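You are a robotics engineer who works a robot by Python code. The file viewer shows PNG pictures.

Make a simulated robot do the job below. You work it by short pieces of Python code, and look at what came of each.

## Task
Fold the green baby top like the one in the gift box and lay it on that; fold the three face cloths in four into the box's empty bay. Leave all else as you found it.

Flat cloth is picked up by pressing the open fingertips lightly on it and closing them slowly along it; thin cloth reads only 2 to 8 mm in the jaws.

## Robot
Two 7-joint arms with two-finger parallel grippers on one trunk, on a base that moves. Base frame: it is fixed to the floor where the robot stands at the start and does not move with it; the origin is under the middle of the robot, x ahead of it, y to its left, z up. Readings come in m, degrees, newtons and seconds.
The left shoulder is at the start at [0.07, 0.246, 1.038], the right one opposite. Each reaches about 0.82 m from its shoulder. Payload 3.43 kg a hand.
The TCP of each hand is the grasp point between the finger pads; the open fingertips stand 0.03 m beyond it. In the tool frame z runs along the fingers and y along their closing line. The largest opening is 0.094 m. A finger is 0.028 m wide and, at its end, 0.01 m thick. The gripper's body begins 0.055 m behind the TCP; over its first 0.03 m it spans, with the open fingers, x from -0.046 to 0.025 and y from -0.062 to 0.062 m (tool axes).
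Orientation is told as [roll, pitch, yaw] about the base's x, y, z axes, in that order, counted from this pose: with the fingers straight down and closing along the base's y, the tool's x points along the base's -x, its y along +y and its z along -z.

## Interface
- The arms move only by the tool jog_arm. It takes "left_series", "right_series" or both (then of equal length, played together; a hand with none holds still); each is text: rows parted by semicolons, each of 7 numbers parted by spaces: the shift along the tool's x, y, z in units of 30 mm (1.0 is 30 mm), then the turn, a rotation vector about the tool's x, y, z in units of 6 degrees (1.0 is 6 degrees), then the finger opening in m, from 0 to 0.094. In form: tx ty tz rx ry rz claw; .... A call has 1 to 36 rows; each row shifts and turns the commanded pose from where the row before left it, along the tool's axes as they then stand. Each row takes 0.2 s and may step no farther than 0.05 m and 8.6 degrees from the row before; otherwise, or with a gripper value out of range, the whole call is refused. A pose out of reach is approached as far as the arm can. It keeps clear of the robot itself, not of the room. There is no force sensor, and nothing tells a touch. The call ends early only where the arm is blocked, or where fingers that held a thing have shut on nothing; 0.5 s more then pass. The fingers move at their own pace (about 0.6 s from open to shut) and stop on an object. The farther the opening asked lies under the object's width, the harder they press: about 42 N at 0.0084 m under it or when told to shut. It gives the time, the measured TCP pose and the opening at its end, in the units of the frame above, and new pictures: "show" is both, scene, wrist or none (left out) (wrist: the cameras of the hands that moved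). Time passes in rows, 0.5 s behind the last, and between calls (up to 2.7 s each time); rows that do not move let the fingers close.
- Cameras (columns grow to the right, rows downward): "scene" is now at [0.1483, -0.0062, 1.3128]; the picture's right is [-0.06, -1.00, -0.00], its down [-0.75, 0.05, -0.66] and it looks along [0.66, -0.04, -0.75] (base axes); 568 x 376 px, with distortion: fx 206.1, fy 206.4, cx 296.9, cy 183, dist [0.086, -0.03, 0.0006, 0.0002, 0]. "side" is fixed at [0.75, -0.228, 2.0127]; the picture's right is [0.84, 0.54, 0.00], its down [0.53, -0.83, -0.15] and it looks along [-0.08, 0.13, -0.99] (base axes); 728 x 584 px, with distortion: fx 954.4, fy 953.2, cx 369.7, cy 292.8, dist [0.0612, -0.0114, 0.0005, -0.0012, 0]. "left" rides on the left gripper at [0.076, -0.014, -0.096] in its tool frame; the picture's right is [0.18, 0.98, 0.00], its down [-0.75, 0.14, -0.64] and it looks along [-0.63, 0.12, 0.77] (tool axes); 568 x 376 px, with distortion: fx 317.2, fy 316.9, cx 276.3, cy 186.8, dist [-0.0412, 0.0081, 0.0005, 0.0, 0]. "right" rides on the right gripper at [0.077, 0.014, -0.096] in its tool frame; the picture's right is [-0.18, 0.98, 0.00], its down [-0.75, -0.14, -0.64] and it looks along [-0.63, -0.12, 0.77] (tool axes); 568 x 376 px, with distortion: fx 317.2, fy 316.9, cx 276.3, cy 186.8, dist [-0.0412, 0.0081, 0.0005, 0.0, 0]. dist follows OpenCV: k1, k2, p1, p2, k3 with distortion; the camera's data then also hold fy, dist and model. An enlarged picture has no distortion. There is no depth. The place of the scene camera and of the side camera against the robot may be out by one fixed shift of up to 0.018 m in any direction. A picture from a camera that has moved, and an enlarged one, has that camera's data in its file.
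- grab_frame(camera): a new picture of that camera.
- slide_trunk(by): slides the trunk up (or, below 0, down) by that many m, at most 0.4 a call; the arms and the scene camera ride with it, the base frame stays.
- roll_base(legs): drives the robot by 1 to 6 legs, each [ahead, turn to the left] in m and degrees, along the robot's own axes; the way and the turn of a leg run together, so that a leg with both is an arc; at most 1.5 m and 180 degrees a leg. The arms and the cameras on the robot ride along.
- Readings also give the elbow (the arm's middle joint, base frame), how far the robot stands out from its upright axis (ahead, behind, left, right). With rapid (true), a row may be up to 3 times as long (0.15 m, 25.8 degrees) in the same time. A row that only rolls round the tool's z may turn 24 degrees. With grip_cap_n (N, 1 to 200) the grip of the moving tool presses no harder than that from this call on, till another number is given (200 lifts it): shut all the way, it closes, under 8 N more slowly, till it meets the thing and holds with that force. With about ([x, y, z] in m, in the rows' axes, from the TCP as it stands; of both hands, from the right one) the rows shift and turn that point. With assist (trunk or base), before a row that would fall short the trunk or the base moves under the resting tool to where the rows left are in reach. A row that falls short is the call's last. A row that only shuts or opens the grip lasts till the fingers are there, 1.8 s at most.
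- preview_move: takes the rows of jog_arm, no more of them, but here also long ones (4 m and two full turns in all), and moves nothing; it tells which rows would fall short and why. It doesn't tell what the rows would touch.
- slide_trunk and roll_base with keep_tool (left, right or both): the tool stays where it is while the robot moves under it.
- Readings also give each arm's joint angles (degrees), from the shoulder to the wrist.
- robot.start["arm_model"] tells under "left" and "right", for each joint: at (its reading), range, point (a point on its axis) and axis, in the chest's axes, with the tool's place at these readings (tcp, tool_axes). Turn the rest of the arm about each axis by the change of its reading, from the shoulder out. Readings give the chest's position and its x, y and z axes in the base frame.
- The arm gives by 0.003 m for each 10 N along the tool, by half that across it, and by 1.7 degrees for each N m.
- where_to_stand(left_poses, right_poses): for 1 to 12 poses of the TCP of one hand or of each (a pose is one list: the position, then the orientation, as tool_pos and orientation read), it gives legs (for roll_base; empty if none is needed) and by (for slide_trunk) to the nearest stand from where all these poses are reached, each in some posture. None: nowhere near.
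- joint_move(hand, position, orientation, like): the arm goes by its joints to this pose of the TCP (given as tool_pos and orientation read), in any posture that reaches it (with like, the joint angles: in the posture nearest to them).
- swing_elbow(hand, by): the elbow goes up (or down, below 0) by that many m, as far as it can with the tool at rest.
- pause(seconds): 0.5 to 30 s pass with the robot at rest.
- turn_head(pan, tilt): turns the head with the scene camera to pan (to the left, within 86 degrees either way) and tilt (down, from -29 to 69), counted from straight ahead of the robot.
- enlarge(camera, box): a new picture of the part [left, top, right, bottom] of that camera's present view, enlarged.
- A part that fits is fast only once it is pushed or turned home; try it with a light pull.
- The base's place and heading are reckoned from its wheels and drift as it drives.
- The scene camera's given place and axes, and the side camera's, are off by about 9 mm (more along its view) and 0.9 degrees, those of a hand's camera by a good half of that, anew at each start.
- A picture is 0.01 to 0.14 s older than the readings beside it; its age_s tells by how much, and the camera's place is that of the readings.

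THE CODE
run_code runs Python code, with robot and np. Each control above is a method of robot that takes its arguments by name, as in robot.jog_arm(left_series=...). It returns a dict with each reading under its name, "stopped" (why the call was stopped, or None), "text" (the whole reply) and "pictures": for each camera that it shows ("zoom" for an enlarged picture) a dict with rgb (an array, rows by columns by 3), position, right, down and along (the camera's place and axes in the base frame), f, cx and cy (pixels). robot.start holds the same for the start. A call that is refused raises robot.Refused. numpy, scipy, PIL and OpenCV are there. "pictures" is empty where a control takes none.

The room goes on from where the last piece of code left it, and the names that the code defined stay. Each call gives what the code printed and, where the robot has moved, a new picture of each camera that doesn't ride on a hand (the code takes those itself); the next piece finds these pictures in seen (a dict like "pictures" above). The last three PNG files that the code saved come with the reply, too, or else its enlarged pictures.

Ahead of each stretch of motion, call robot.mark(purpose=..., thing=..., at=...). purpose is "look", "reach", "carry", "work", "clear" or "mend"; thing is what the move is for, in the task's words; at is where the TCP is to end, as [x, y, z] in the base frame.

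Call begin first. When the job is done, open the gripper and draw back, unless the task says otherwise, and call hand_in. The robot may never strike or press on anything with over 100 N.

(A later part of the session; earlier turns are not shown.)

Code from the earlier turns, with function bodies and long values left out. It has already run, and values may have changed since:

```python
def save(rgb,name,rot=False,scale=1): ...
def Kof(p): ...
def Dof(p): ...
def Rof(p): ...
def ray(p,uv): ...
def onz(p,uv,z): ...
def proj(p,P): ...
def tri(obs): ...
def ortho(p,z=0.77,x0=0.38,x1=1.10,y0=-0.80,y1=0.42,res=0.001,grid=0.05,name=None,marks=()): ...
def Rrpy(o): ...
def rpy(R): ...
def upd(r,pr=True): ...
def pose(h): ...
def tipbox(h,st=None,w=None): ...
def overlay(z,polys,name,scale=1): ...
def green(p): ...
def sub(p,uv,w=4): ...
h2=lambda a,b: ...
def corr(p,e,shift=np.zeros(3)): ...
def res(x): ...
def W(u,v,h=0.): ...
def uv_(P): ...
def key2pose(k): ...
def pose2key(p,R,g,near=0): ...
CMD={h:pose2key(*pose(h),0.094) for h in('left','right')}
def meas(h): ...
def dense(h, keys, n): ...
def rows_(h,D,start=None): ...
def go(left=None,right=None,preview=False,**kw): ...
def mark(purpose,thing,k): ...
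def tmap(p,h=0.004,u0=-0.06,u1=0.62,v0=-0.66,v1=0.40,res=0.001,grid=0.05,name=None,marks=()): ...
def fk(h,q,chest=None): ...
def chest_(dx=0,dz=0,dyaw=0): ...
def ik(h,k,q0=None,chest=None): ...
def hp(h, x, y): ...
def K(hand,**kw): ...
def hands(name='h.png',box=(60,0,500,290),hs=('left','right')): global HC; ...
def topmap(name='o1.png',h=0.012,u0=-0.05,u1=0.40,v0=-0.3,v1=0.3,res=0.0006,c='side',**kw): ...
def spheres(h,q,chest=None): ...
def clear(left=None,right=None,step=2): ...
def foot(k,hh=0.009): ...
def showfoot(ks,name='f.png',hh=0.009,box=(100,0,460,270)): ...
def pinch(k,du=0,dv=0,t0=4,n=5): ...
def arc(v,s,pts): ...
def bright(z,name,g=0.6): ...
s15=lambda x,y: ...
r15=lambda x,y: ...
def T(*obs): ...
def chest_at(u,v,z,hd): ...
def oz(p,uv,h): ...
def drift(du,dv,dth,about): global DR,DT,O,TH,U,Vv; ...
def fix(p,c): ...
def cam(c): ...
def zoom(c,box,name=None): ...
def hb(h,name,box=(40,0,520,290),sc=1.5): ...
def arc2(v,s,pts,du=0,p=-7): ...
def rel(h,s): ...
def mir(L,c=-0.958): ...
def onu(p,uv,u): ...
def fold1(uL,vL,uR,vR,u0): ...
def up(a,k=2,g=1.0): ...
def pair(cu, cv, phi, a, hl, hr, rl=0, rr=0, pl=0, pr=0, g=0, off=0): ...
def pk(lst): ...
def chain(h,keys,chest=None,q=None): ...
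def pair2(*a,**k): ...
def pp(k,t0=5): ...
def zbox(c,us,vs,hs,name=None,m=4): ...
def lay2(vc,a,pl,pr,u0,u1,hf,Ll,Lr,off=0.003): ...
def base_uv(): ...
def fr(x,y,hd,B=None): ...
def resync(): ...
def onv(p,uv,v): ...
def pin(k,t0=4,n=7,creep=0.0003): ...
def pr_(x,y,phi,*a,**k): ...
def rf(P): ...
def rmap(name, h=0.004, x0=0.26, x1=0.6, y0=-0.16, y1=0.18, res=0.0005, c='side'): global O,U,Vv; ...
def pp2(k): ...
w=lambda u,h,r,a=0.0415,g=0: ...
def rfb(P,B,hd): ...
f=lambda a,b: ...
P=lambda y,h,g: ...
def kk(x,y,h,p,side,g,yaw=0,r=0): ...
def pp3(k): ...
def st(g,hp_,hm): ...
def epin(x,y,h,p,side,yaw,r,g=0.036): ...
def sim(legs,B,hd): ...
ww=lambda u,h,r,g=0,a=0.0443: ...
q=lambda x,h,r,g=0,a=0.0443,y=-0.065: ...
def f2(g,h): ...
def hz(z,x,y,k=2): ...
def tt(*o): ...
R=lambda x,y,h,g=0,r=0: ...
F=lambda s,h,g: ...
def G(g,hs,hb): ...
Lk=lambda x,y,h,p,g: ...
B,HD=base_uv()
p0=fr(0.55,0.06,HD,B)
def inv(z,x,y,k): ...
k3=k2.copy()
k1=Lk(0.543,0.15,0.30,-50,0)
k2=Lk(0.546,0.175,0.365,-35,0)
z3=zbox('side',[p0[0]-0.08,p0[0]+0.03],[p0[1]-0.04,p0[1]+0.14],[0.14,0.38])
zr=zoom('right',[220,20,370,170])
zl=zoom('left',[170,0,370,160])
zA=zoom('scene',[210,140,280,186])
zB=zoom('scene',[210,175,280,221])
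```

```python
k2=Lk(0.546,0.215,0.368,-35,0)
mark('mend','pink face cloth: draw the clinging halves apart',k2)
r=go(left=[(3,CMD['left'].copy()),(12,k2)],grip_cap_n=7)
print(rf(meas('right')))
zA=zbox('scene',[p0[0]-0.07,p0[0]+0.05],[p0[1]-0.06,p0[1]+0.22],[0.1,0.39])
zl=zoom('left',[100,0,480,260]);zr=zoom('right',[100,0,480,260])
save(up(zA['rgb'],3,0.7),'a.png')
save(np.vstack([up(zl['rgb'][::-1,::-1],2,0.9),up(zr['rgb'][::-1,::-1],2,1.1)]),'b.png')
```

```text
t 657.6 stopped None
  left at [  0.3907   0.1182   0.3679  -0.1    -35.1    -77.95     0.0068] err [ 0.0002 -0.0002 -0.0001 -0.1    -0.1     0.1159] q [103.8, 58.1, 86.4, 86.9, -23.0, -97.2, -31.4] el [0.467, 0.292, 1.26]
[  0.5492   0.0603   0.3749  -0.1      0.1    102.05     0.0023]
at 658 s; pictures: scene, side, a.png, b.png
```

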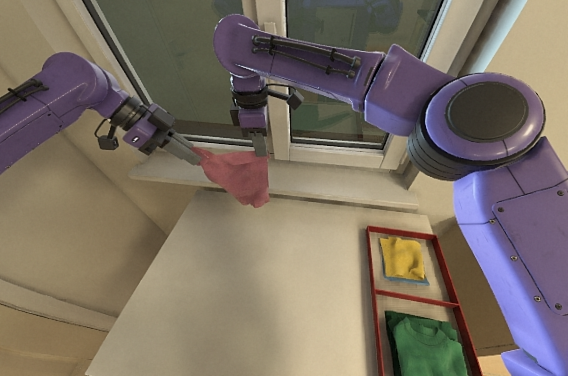

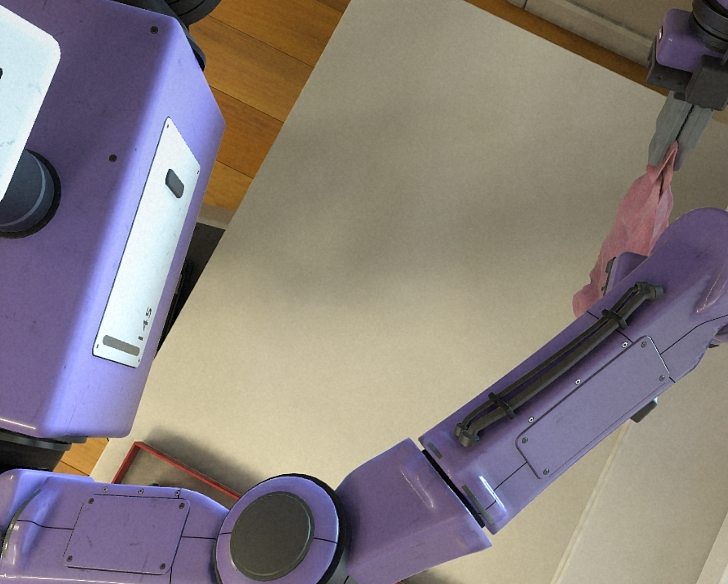

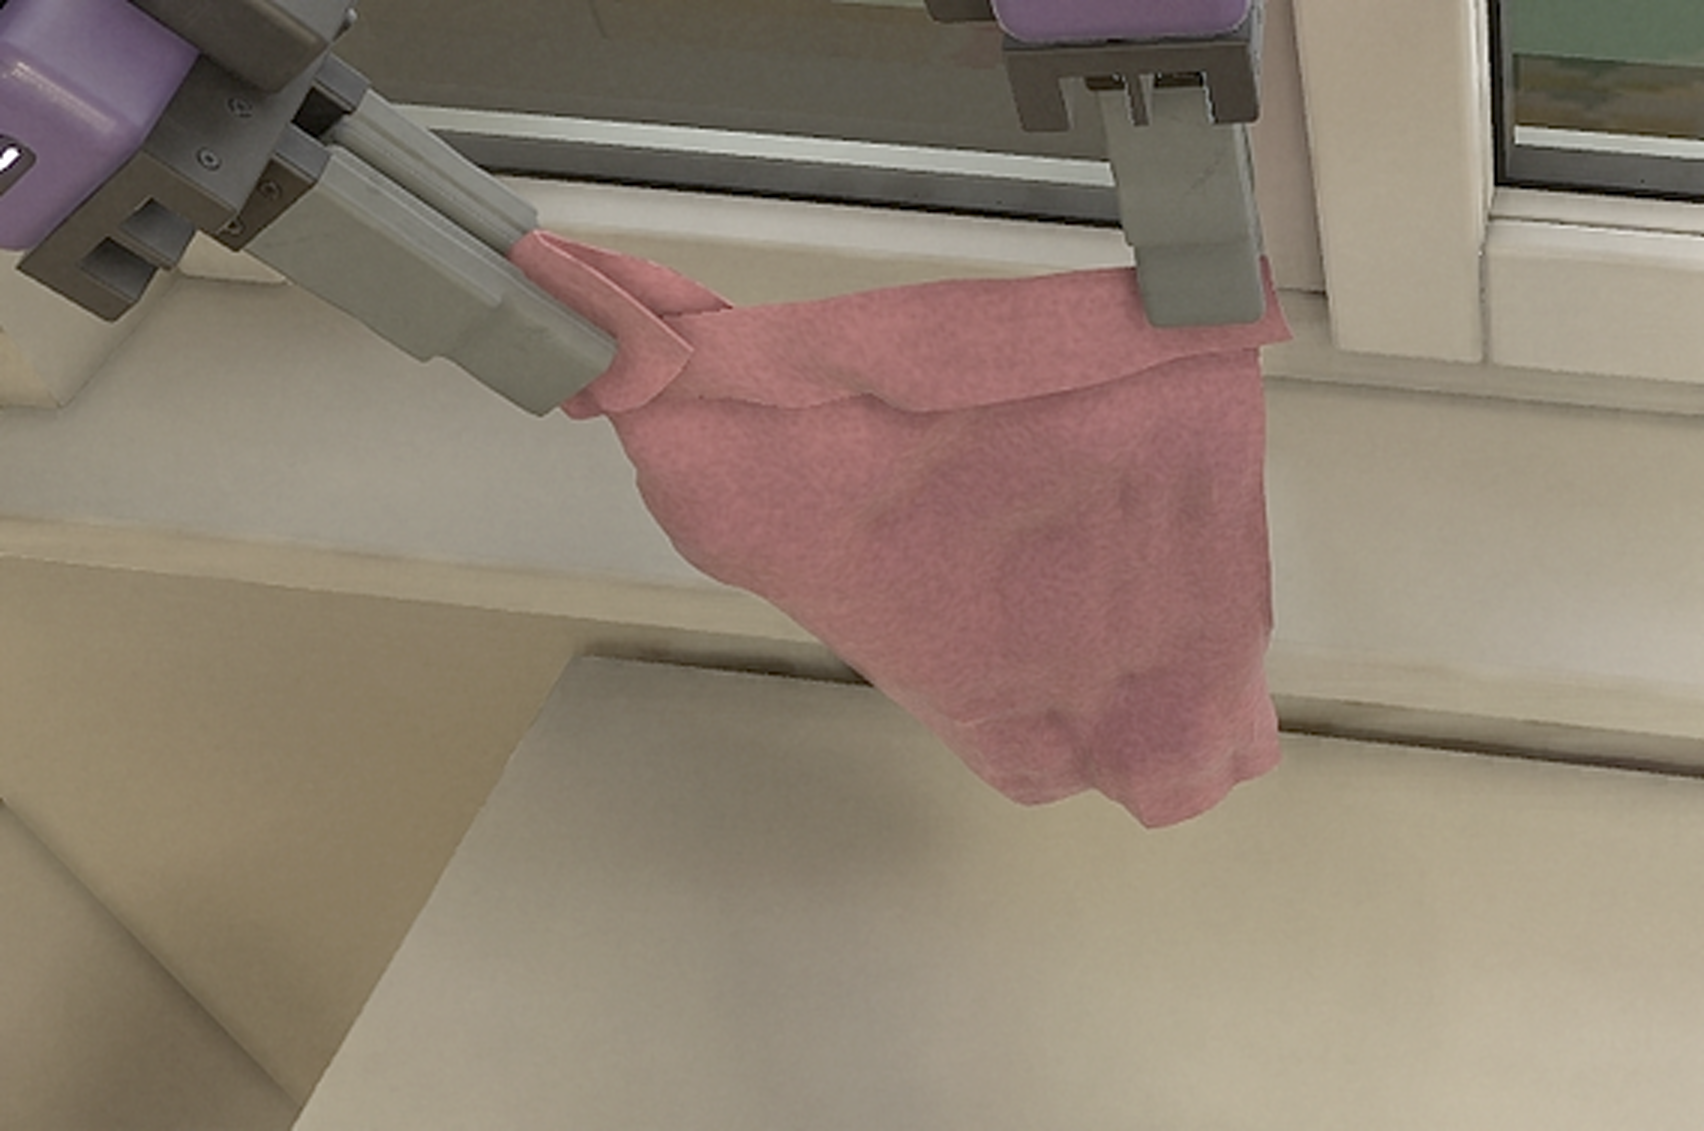

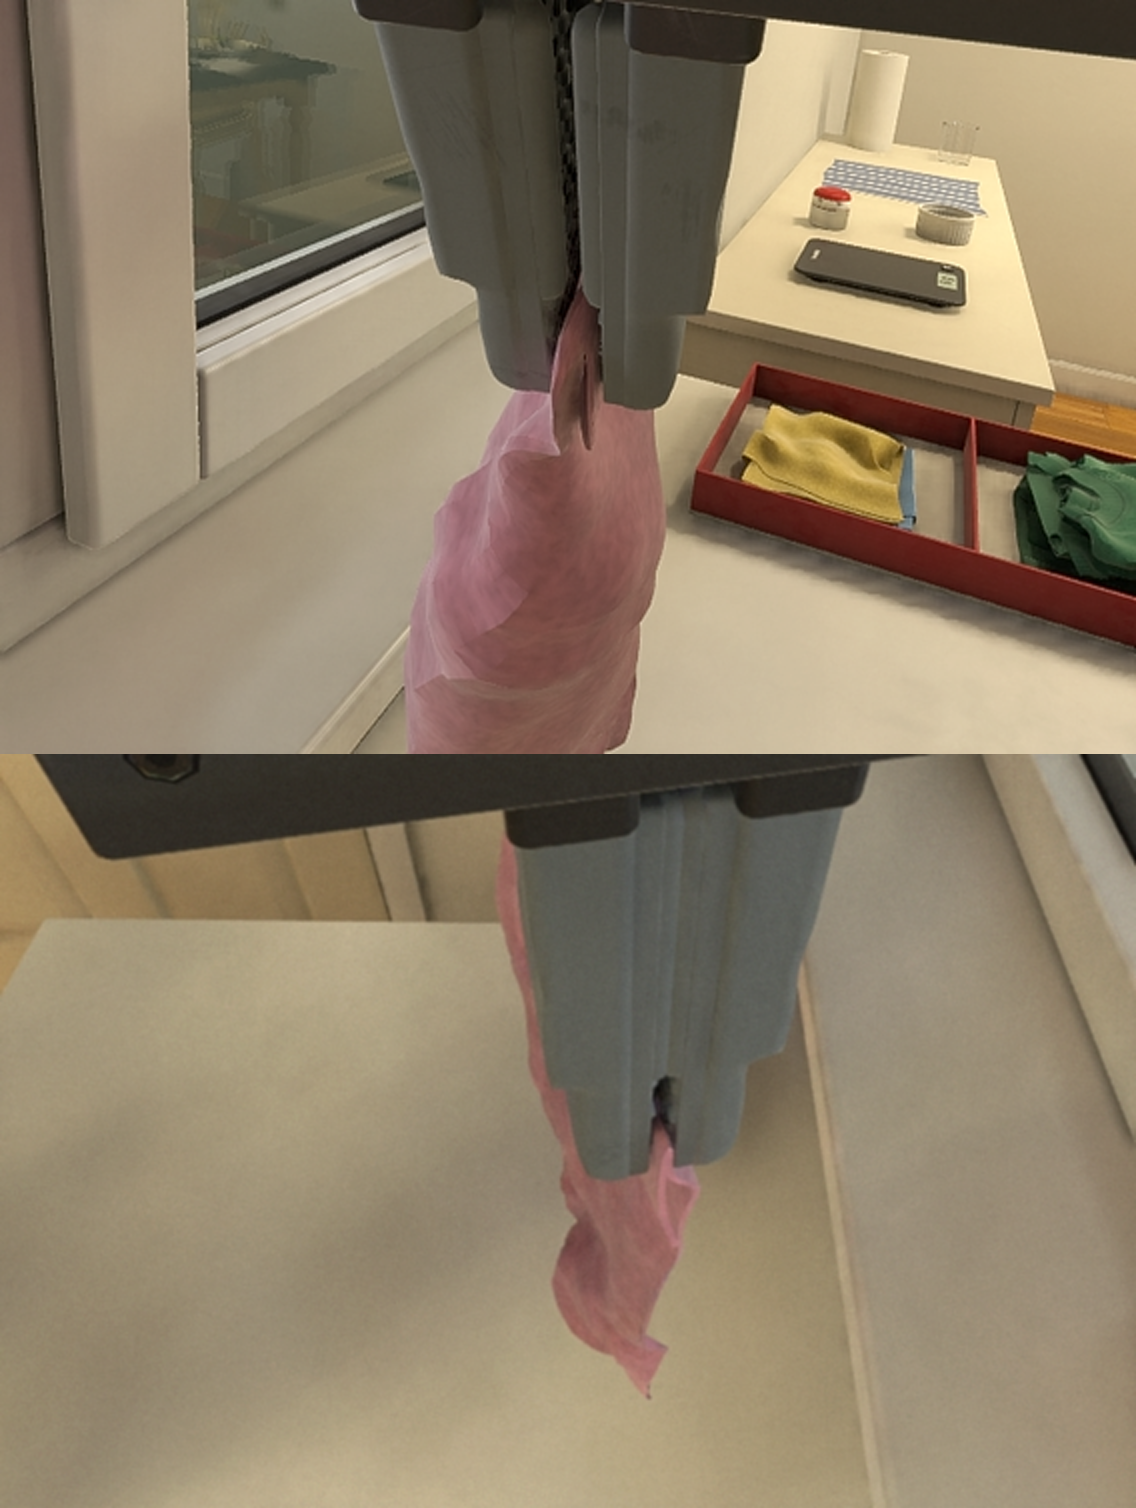

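```python
k2=Lk(0.546,0.243,0.37,-35,0)
r=go(left=[(8,k2)])
print(rf(meas('right')))
zA=zbox('scene',[p0[0]-0.07,p0[0]+0.05],[p0[1]-0.06,p0[1]+0.22],[0.1,0.39])
zl=zoom('left',[100,0,480,260]);zr=zoom('right',[100,0,480,260])
save(up(zA['rgb'],3,0.7),'a.png')
save(np.vstack([up(zl['rgb'][::-1,::-1],2,0.9),up(zr['rgb'][::-1,::-1],2,1.1)]),'b.png')
z3=zbox('side',[p0[0]-0.08,p0[0]+0.03],[p0[1]-0.02,p0[1]+0.2],[0.14,0.38]);save(up(z3['rgb'],2,0.8),'c.png')
```

```text
t 660.2 stopped None
  left at [  0.3854   0.1458   0.3695  -0.2    -35.1    -77.95     0.0068] err [ 0.0007 -0.     -0.0005 -0.2    -0.1     0.1159] q [104.5, 60.0, 85.7, 84.8, -20.8, -100.5, -33.2] el [0.458, 0.295, 1.26]
[  0.5494   0.0604   0.3748  -0.1      0.1    102.05     0.0023]
at 662 s; pictures: scene, side, a.png, b.png, c.png
```

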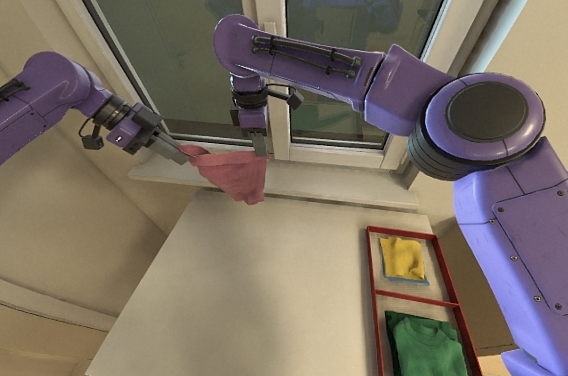

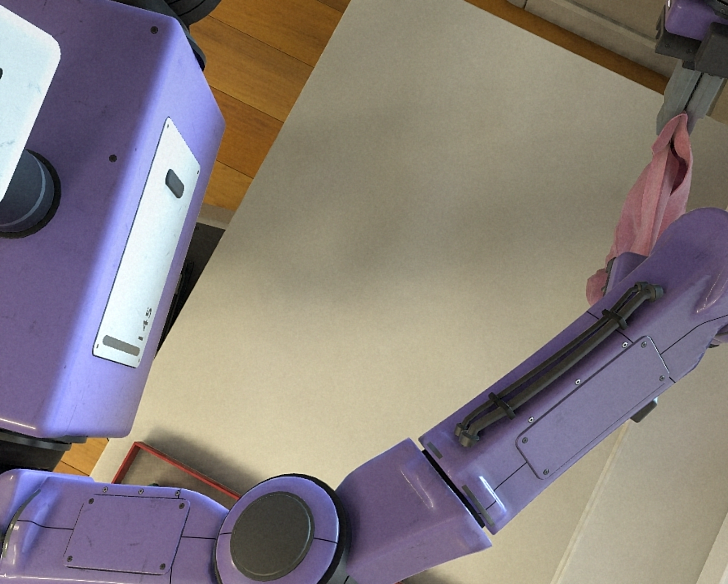

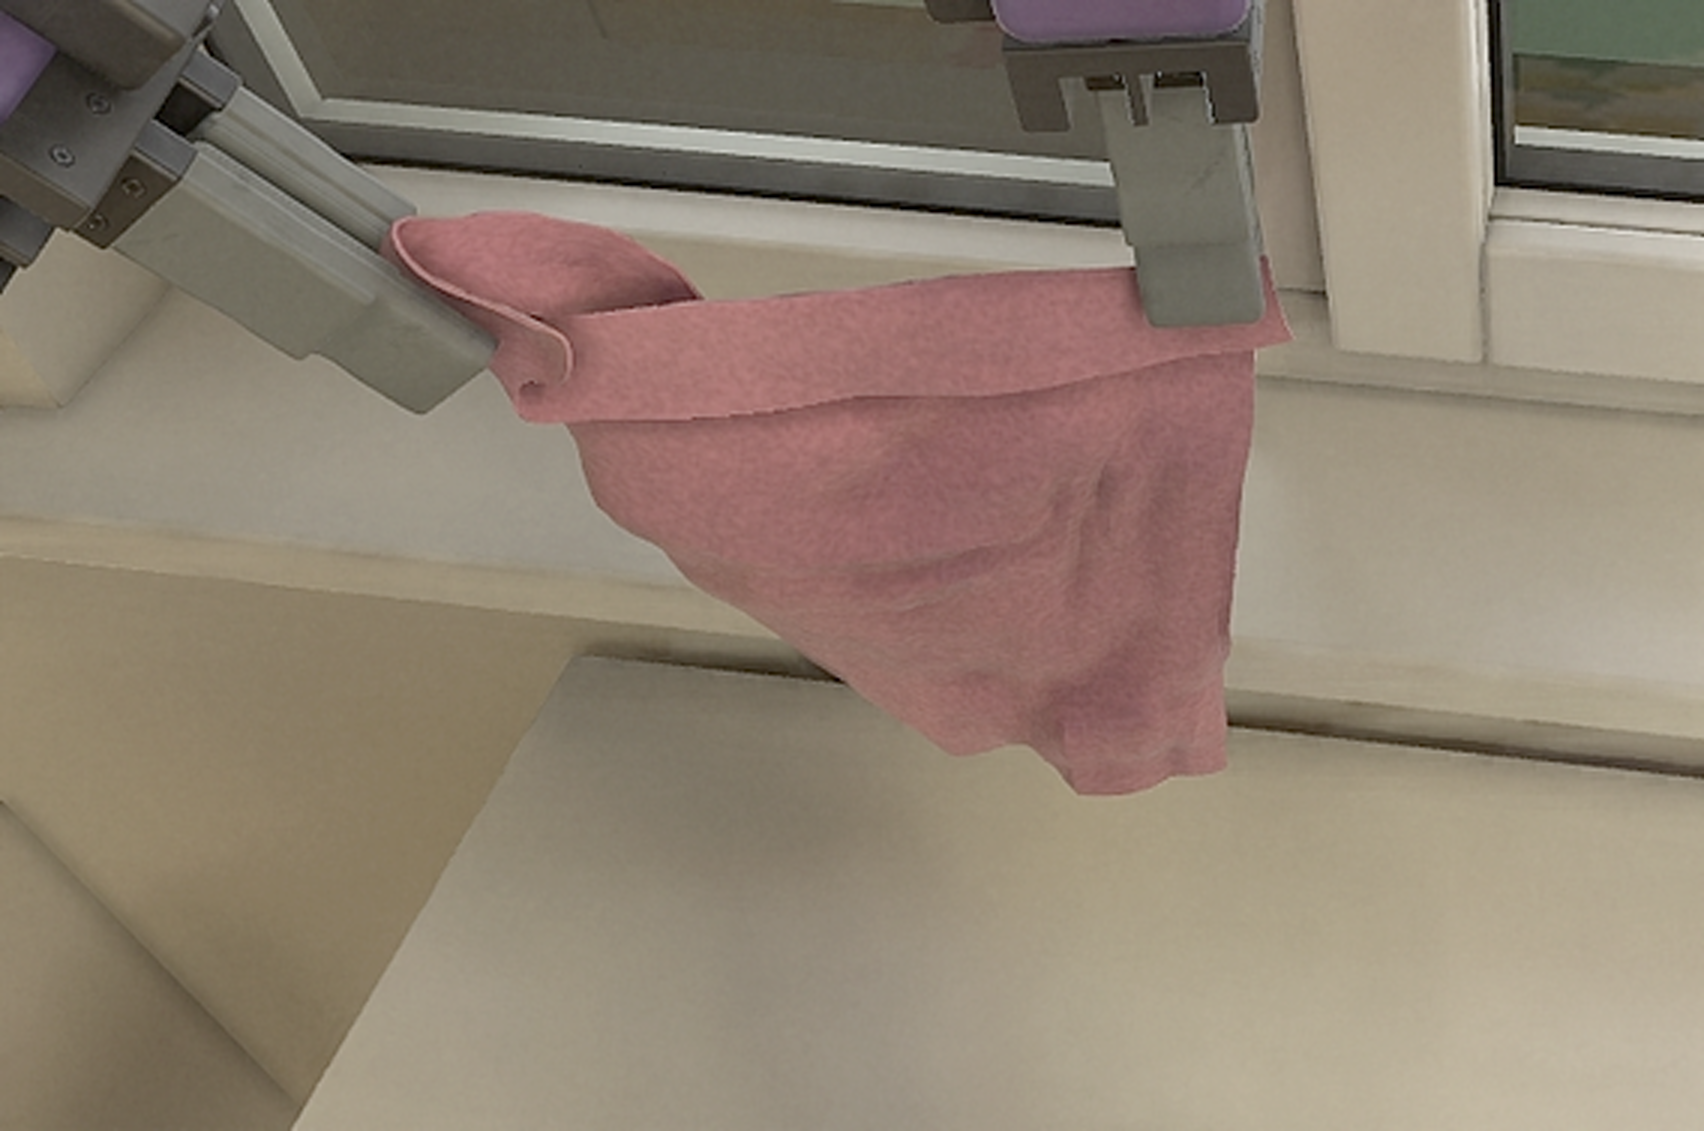

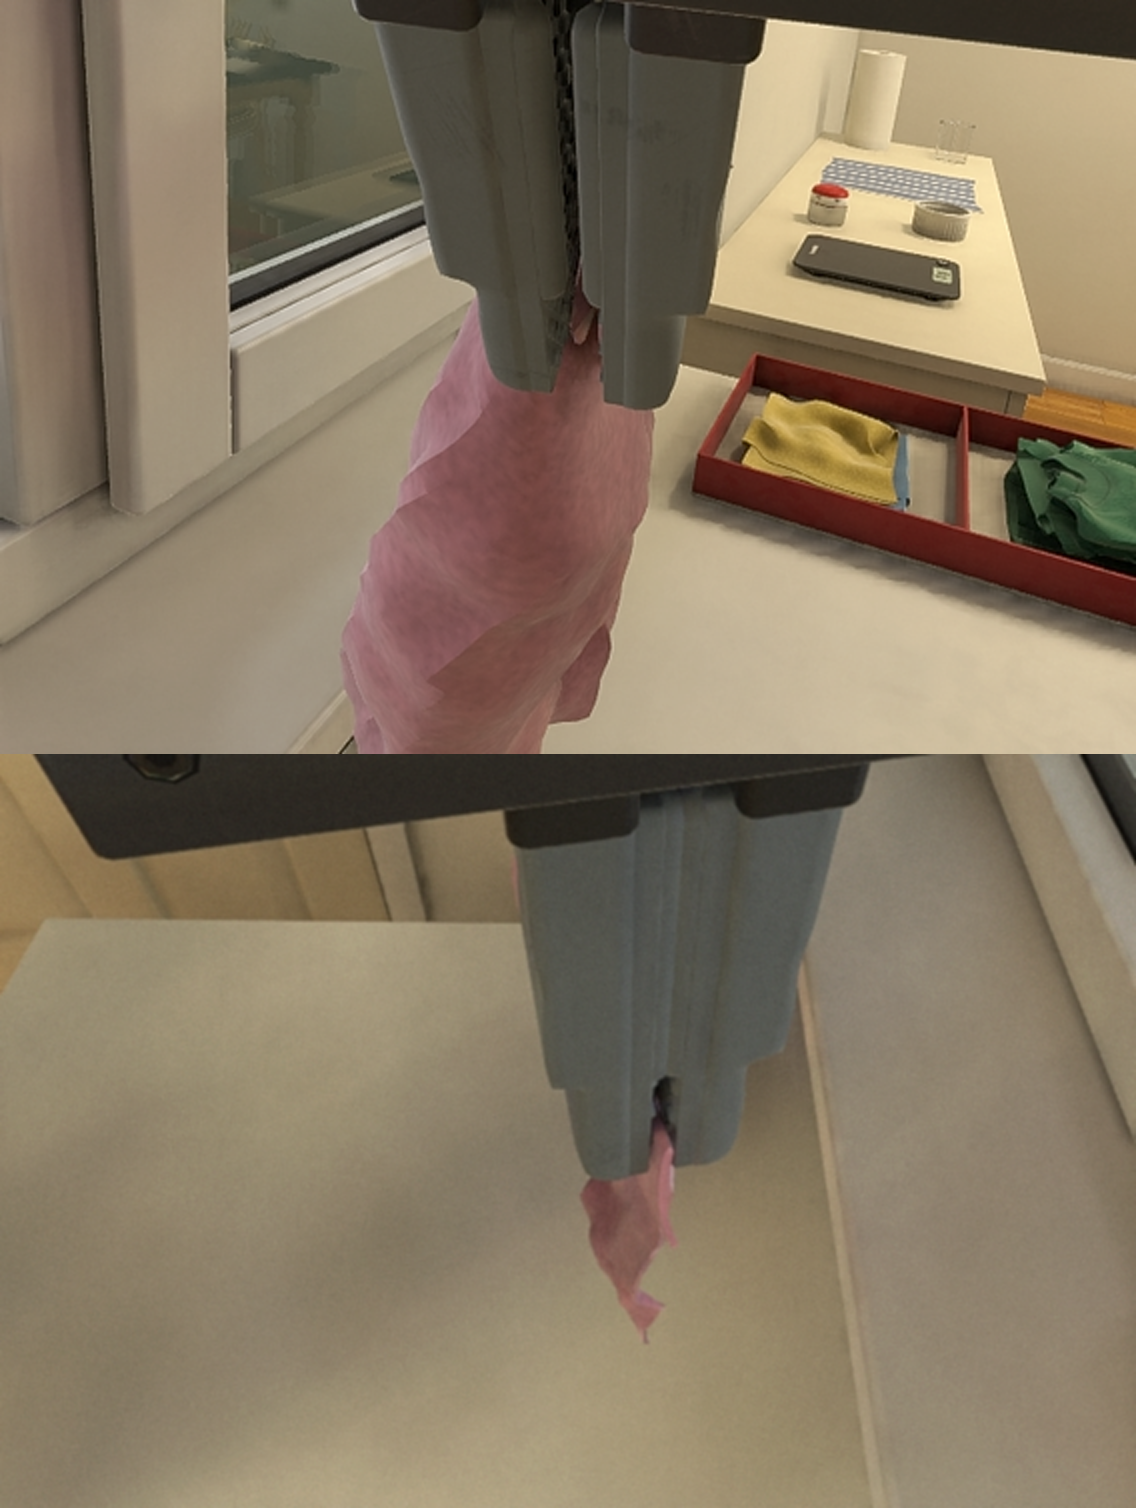

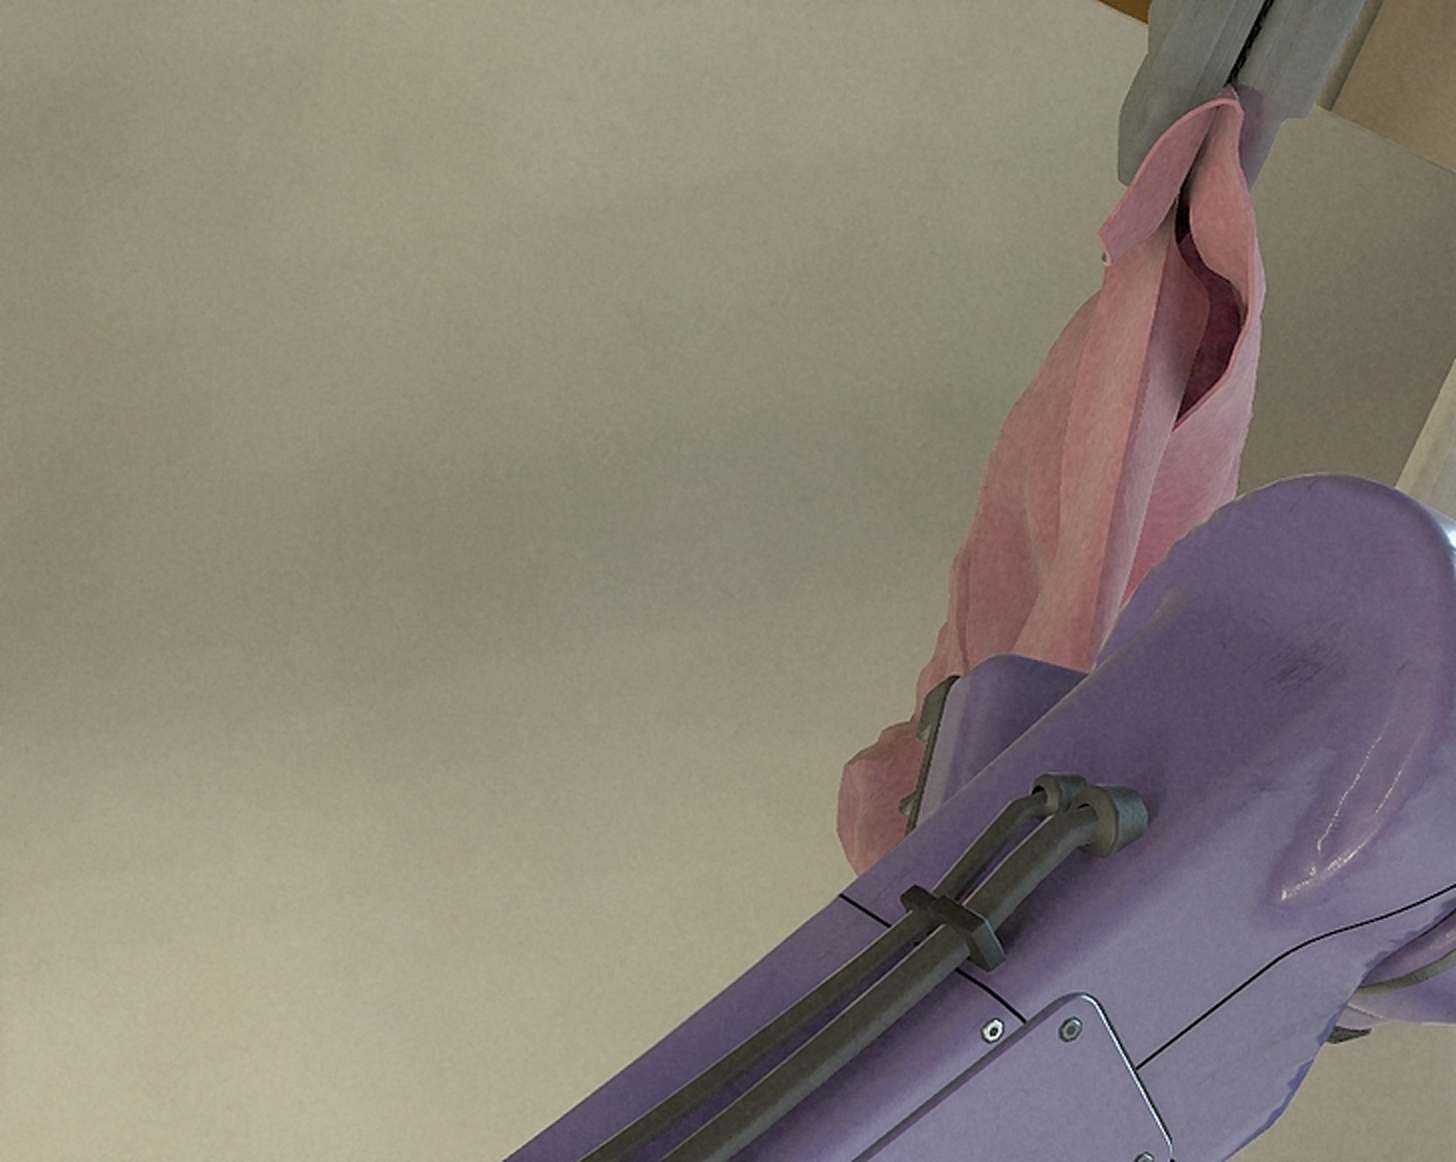

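```python
def LR(x,y,h,s=0.178,pl=-35,rl=0,rr=0,dl=0.0):
    return kk(x-0.003,y+s,h-0.003+dl,pl,'left',0,0,-rl),kk(x,y,h,0,'right',0,0,rr)
P=[(5,LR(0.535,0.025,0.27)),(8,LR(0.51,0.0,0.185)),(12,LR(0.435,-0.02,0.105)),(16,LR(0.35,-0.03,0.05)),(21,LR(0.285,-0.035,0.026))]
r=go(**pk(P),preview=True);clear(**pk(P),step=3)
```

```text
left max step [0.033 0.   ]
right max step [0.033 0.001]
every row is in reach
clearance [0.117, 0.115, 0.115, 0.115, 0.115, 0.115, 0.115]
at 662 s; pictures: scene, side
```

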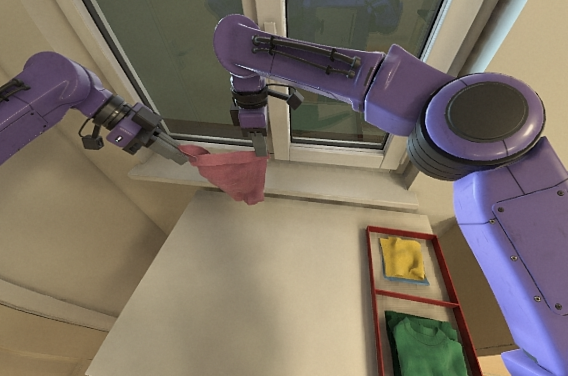

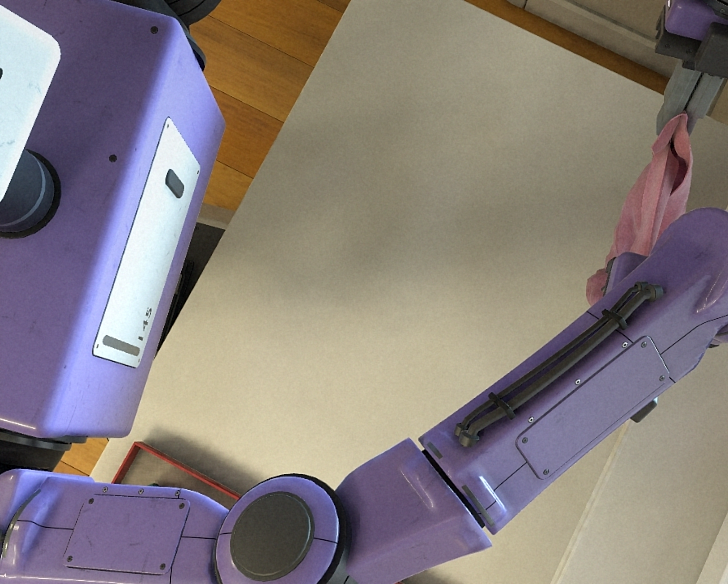

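```python
P=[(5,LR(0.535,0.025,0.27)),(8,LR(0.51,0.0,0.185)),(12,LR(0.44,-0.02,0.11)),(16,LR(0.36,-0.03,0.055)),(20,LR(0.305,-0.035,0.03))]
mark('mend','pink face cloth: lay it out, back side up',P[-1][1][1])
r=go(**pk(P),grip_cap_n=200)
z=rmap('a.png',h=0.008,x0=0.26,x1=0.58,y0=-0.12,y1=0.20,res=0.0003)
hands('b.png',box=(0,0,568,376))
z2=rmap('c.png',h=0.008,x0=0.26,x1=0.58,y0=-0.12,y1=0.20,res=0.0004,c='scene')
```

```text
t 666.1 stopped None
  left at [  0.1673  -0.0031   0.0274  -0.1    -34.9    -77.95     0.0068] err [ 0.0006 -0.0006  0.0004 -0.1     0.1     0.1159] q [69.1, 71.7, 62.8, 126.1, -91.2, -33.2, -35.5] el [0.389, 0.305, 1.163]
  right at [  0.2056  -0.1762   0.0299  -0.1      0.     102.05     0.0023] err [-0.0008 -0.0002 -0.0001 -0.1     0.      0.1159] q [99.9, 9.2, 45.1, 117.9, -88.5, -55.4, 34.6] el [0.806, -0.385, 1.246]
at 666 s; pictures: scene, side, a.png, b.png, c.png
```

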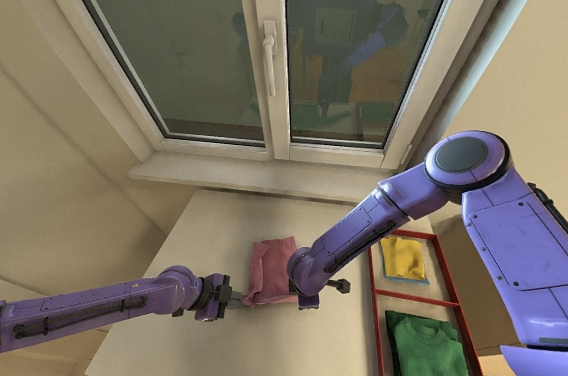

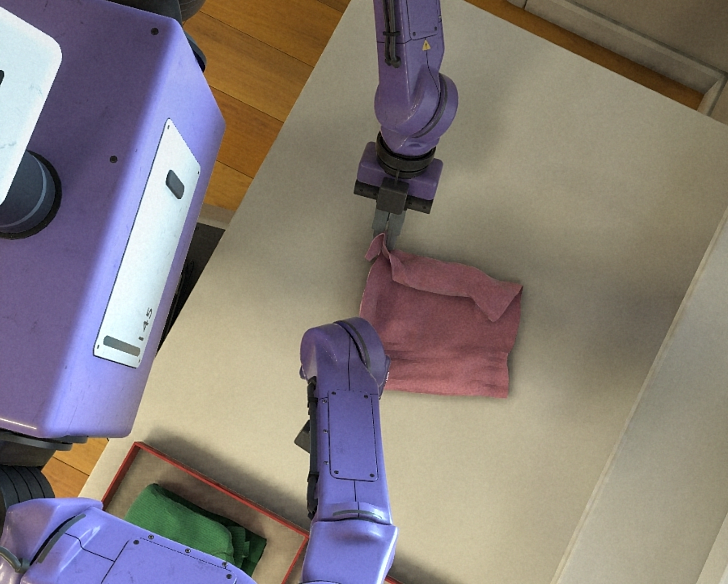

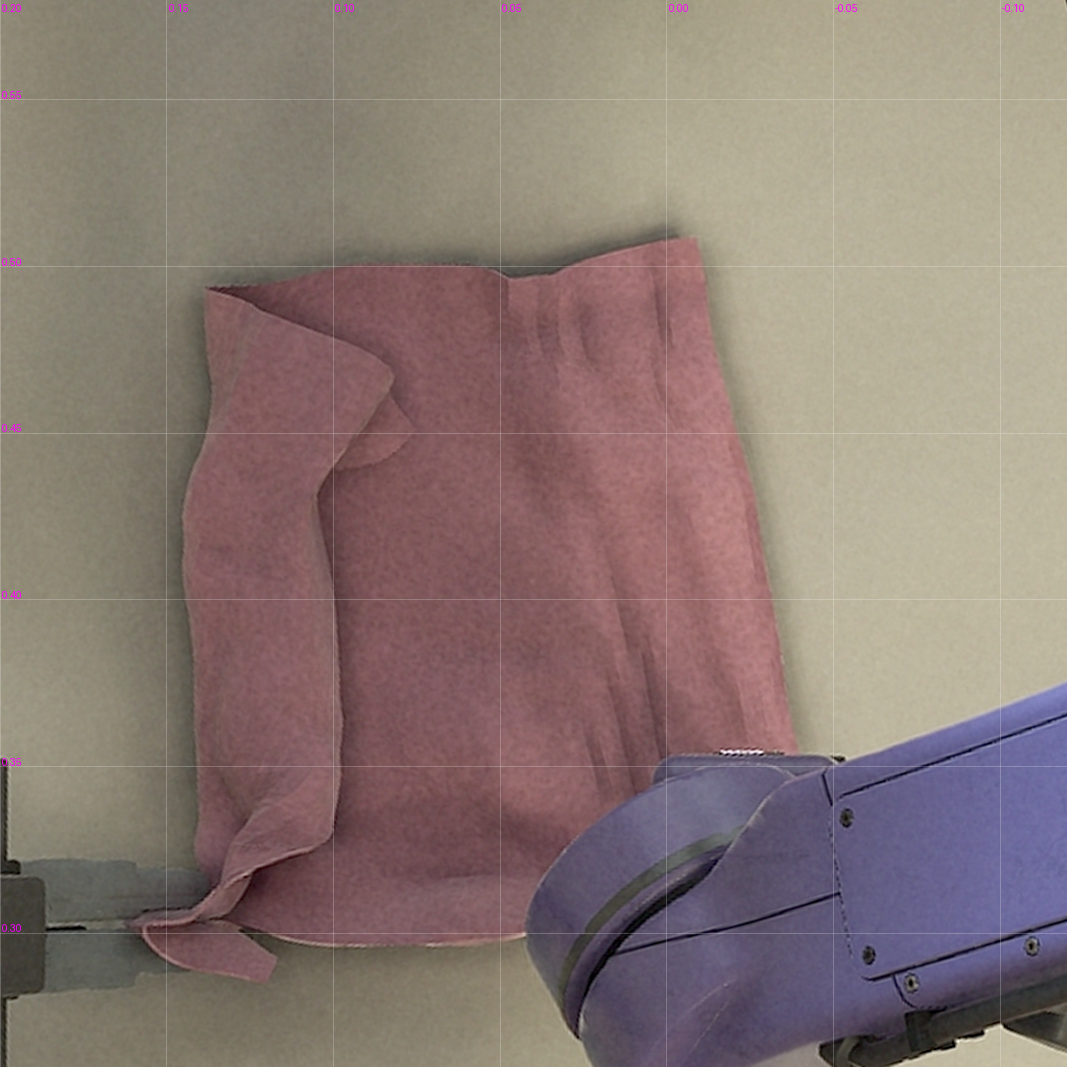

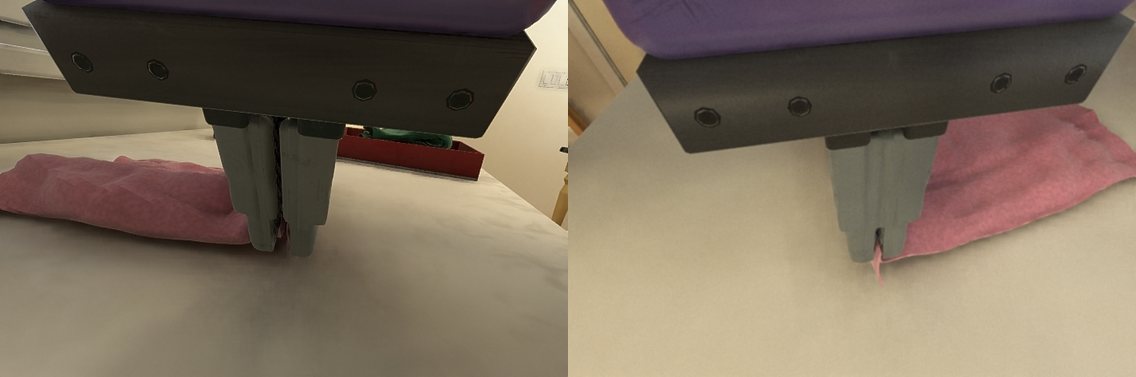

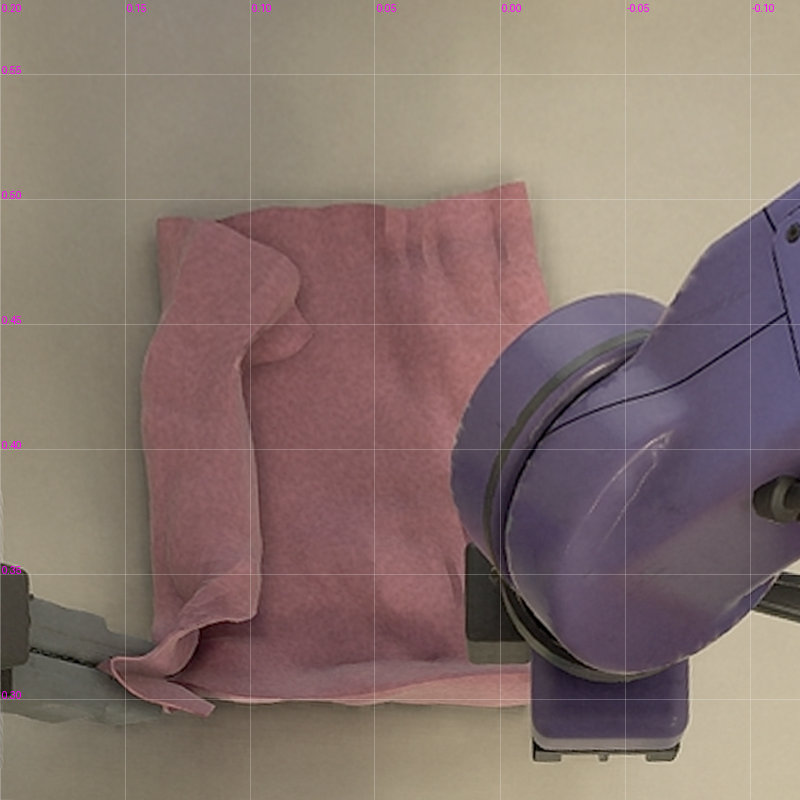

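```python
def zr_(c,xs,ys,hs,name=None,k=2,g=0.7):
    P=[fr(x,y,HD,B) for x in xs for y in ys];p=cam(c);uv=proj(p,np.array([W(a[0],a[1],h) for a in P for h in hs]));Hh,Ww=p['rgb'].shape[:2]
    z=zoom(c,[max(0,uv[:,0].min()),max(0,uv[:,1].min()),min(Ww,uv[:,0].max()),min(Hh,uv[:,1].max())])
    if name: save(up(z['rgb'],k,g),name)
    return z
za=zr_('scene',[0.41,0.51],[0.05,0.16],[0,0.02]);zb=zr_('scene',[0.27,0.36],[0.07,0.18],[0,0.04])
save(np.vstack([up(za['rgb'],2,0.7),up(zb['rgb'],2,0.7)]),'a.png')
zc=zr_('side',[0.41,0.51],[0.05,0.16],[0,0.02]);zd=zr_('side',[0.27,0.36],[0.07,0.18],[0,0.04])
save(np.hstack([up(zc['rgb'],1,0.7),up(zd['rgb'],1,0.7)]),'b.png')
zr=zoom('right',[0,60,220,240]);zl=zoom('left',[280,40,568,230])
save(np.vstack([up(zl['rgb'][::-1,::-1],2,0.8),up(zr['rgb'][::-1,::-1],2,1.0)]),'c.png')
```

```text
at 666 s; pictures: a.png, b.png, c.png
```

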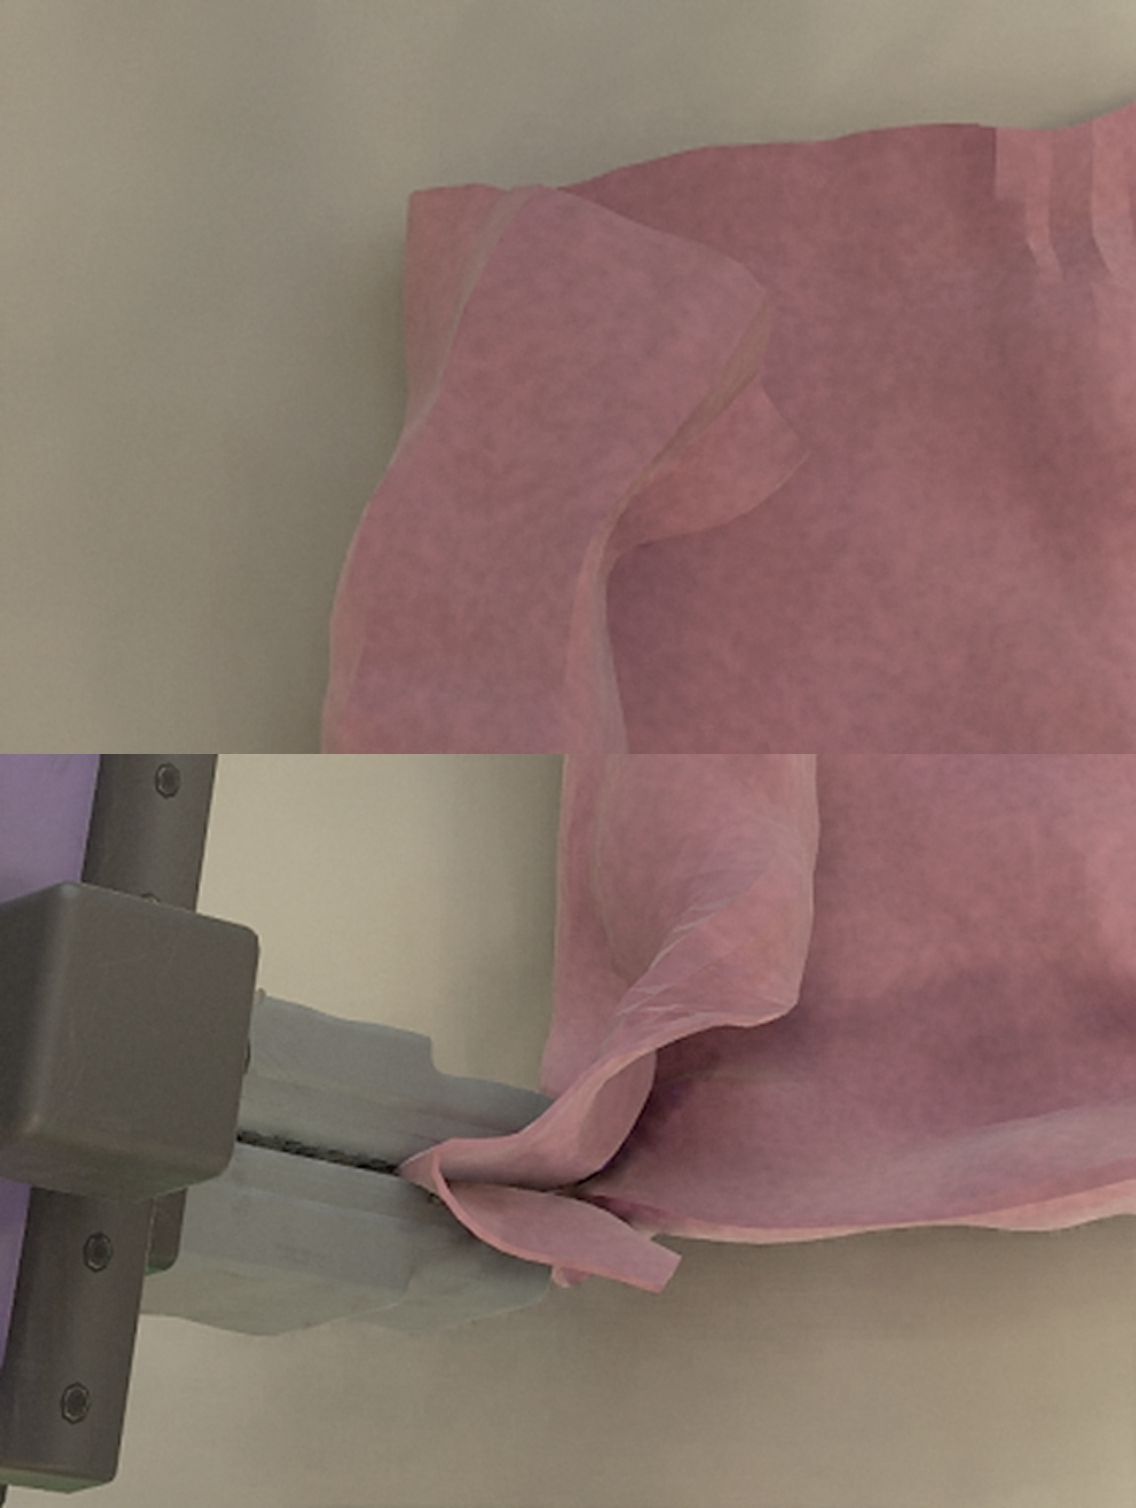

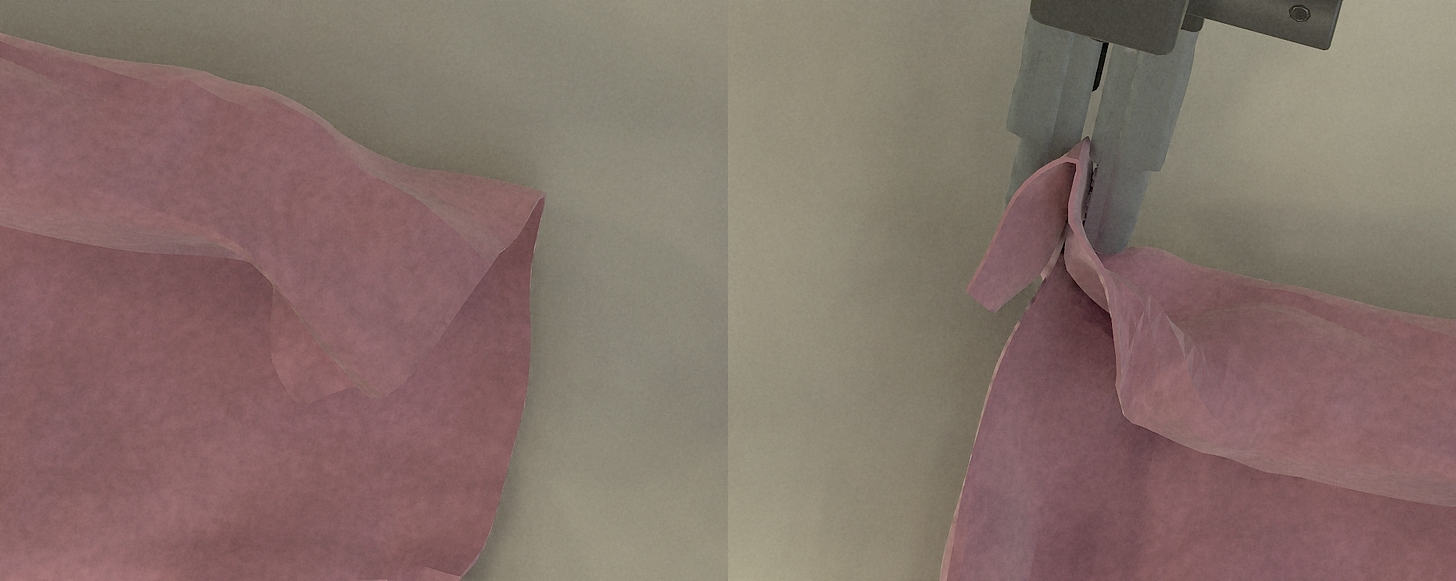

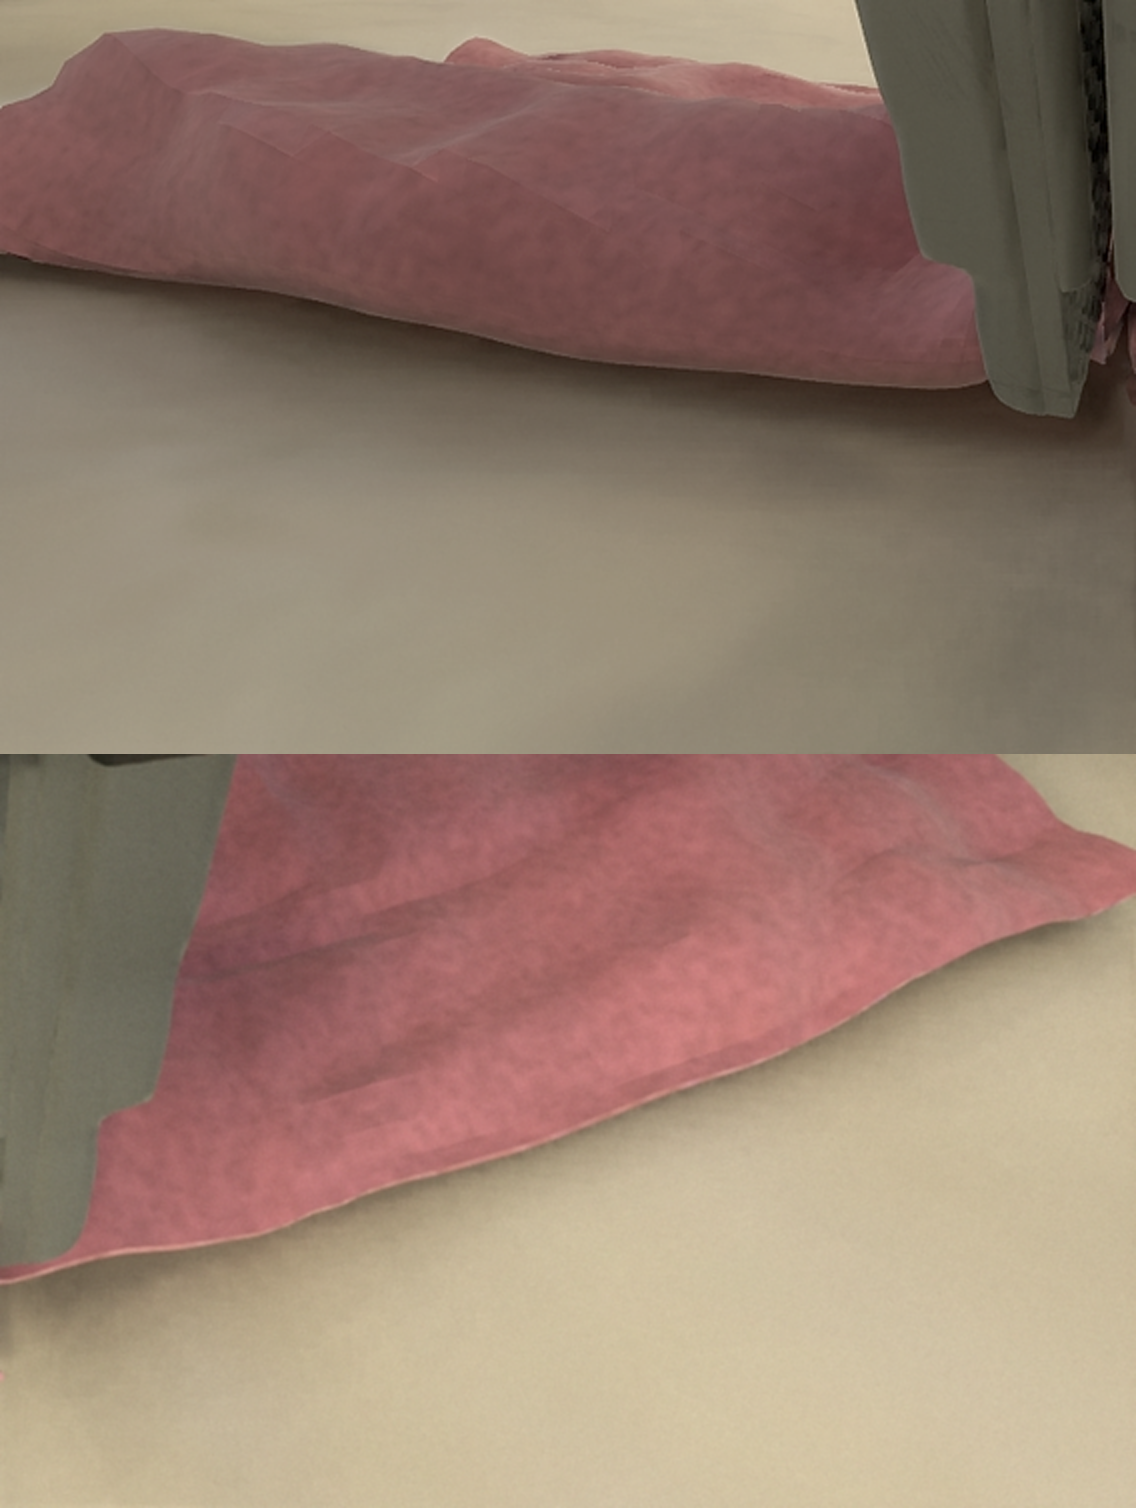

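```python
r=upd(robot.pause(seconds=2),False)
z=rmap('a.png',h=0.008,x0=0.26,x1=0.58,y0=-0.12,y1=0.20,res=0.0003)
```

```text
at 668 s; pictures: scene, side, a.png
```

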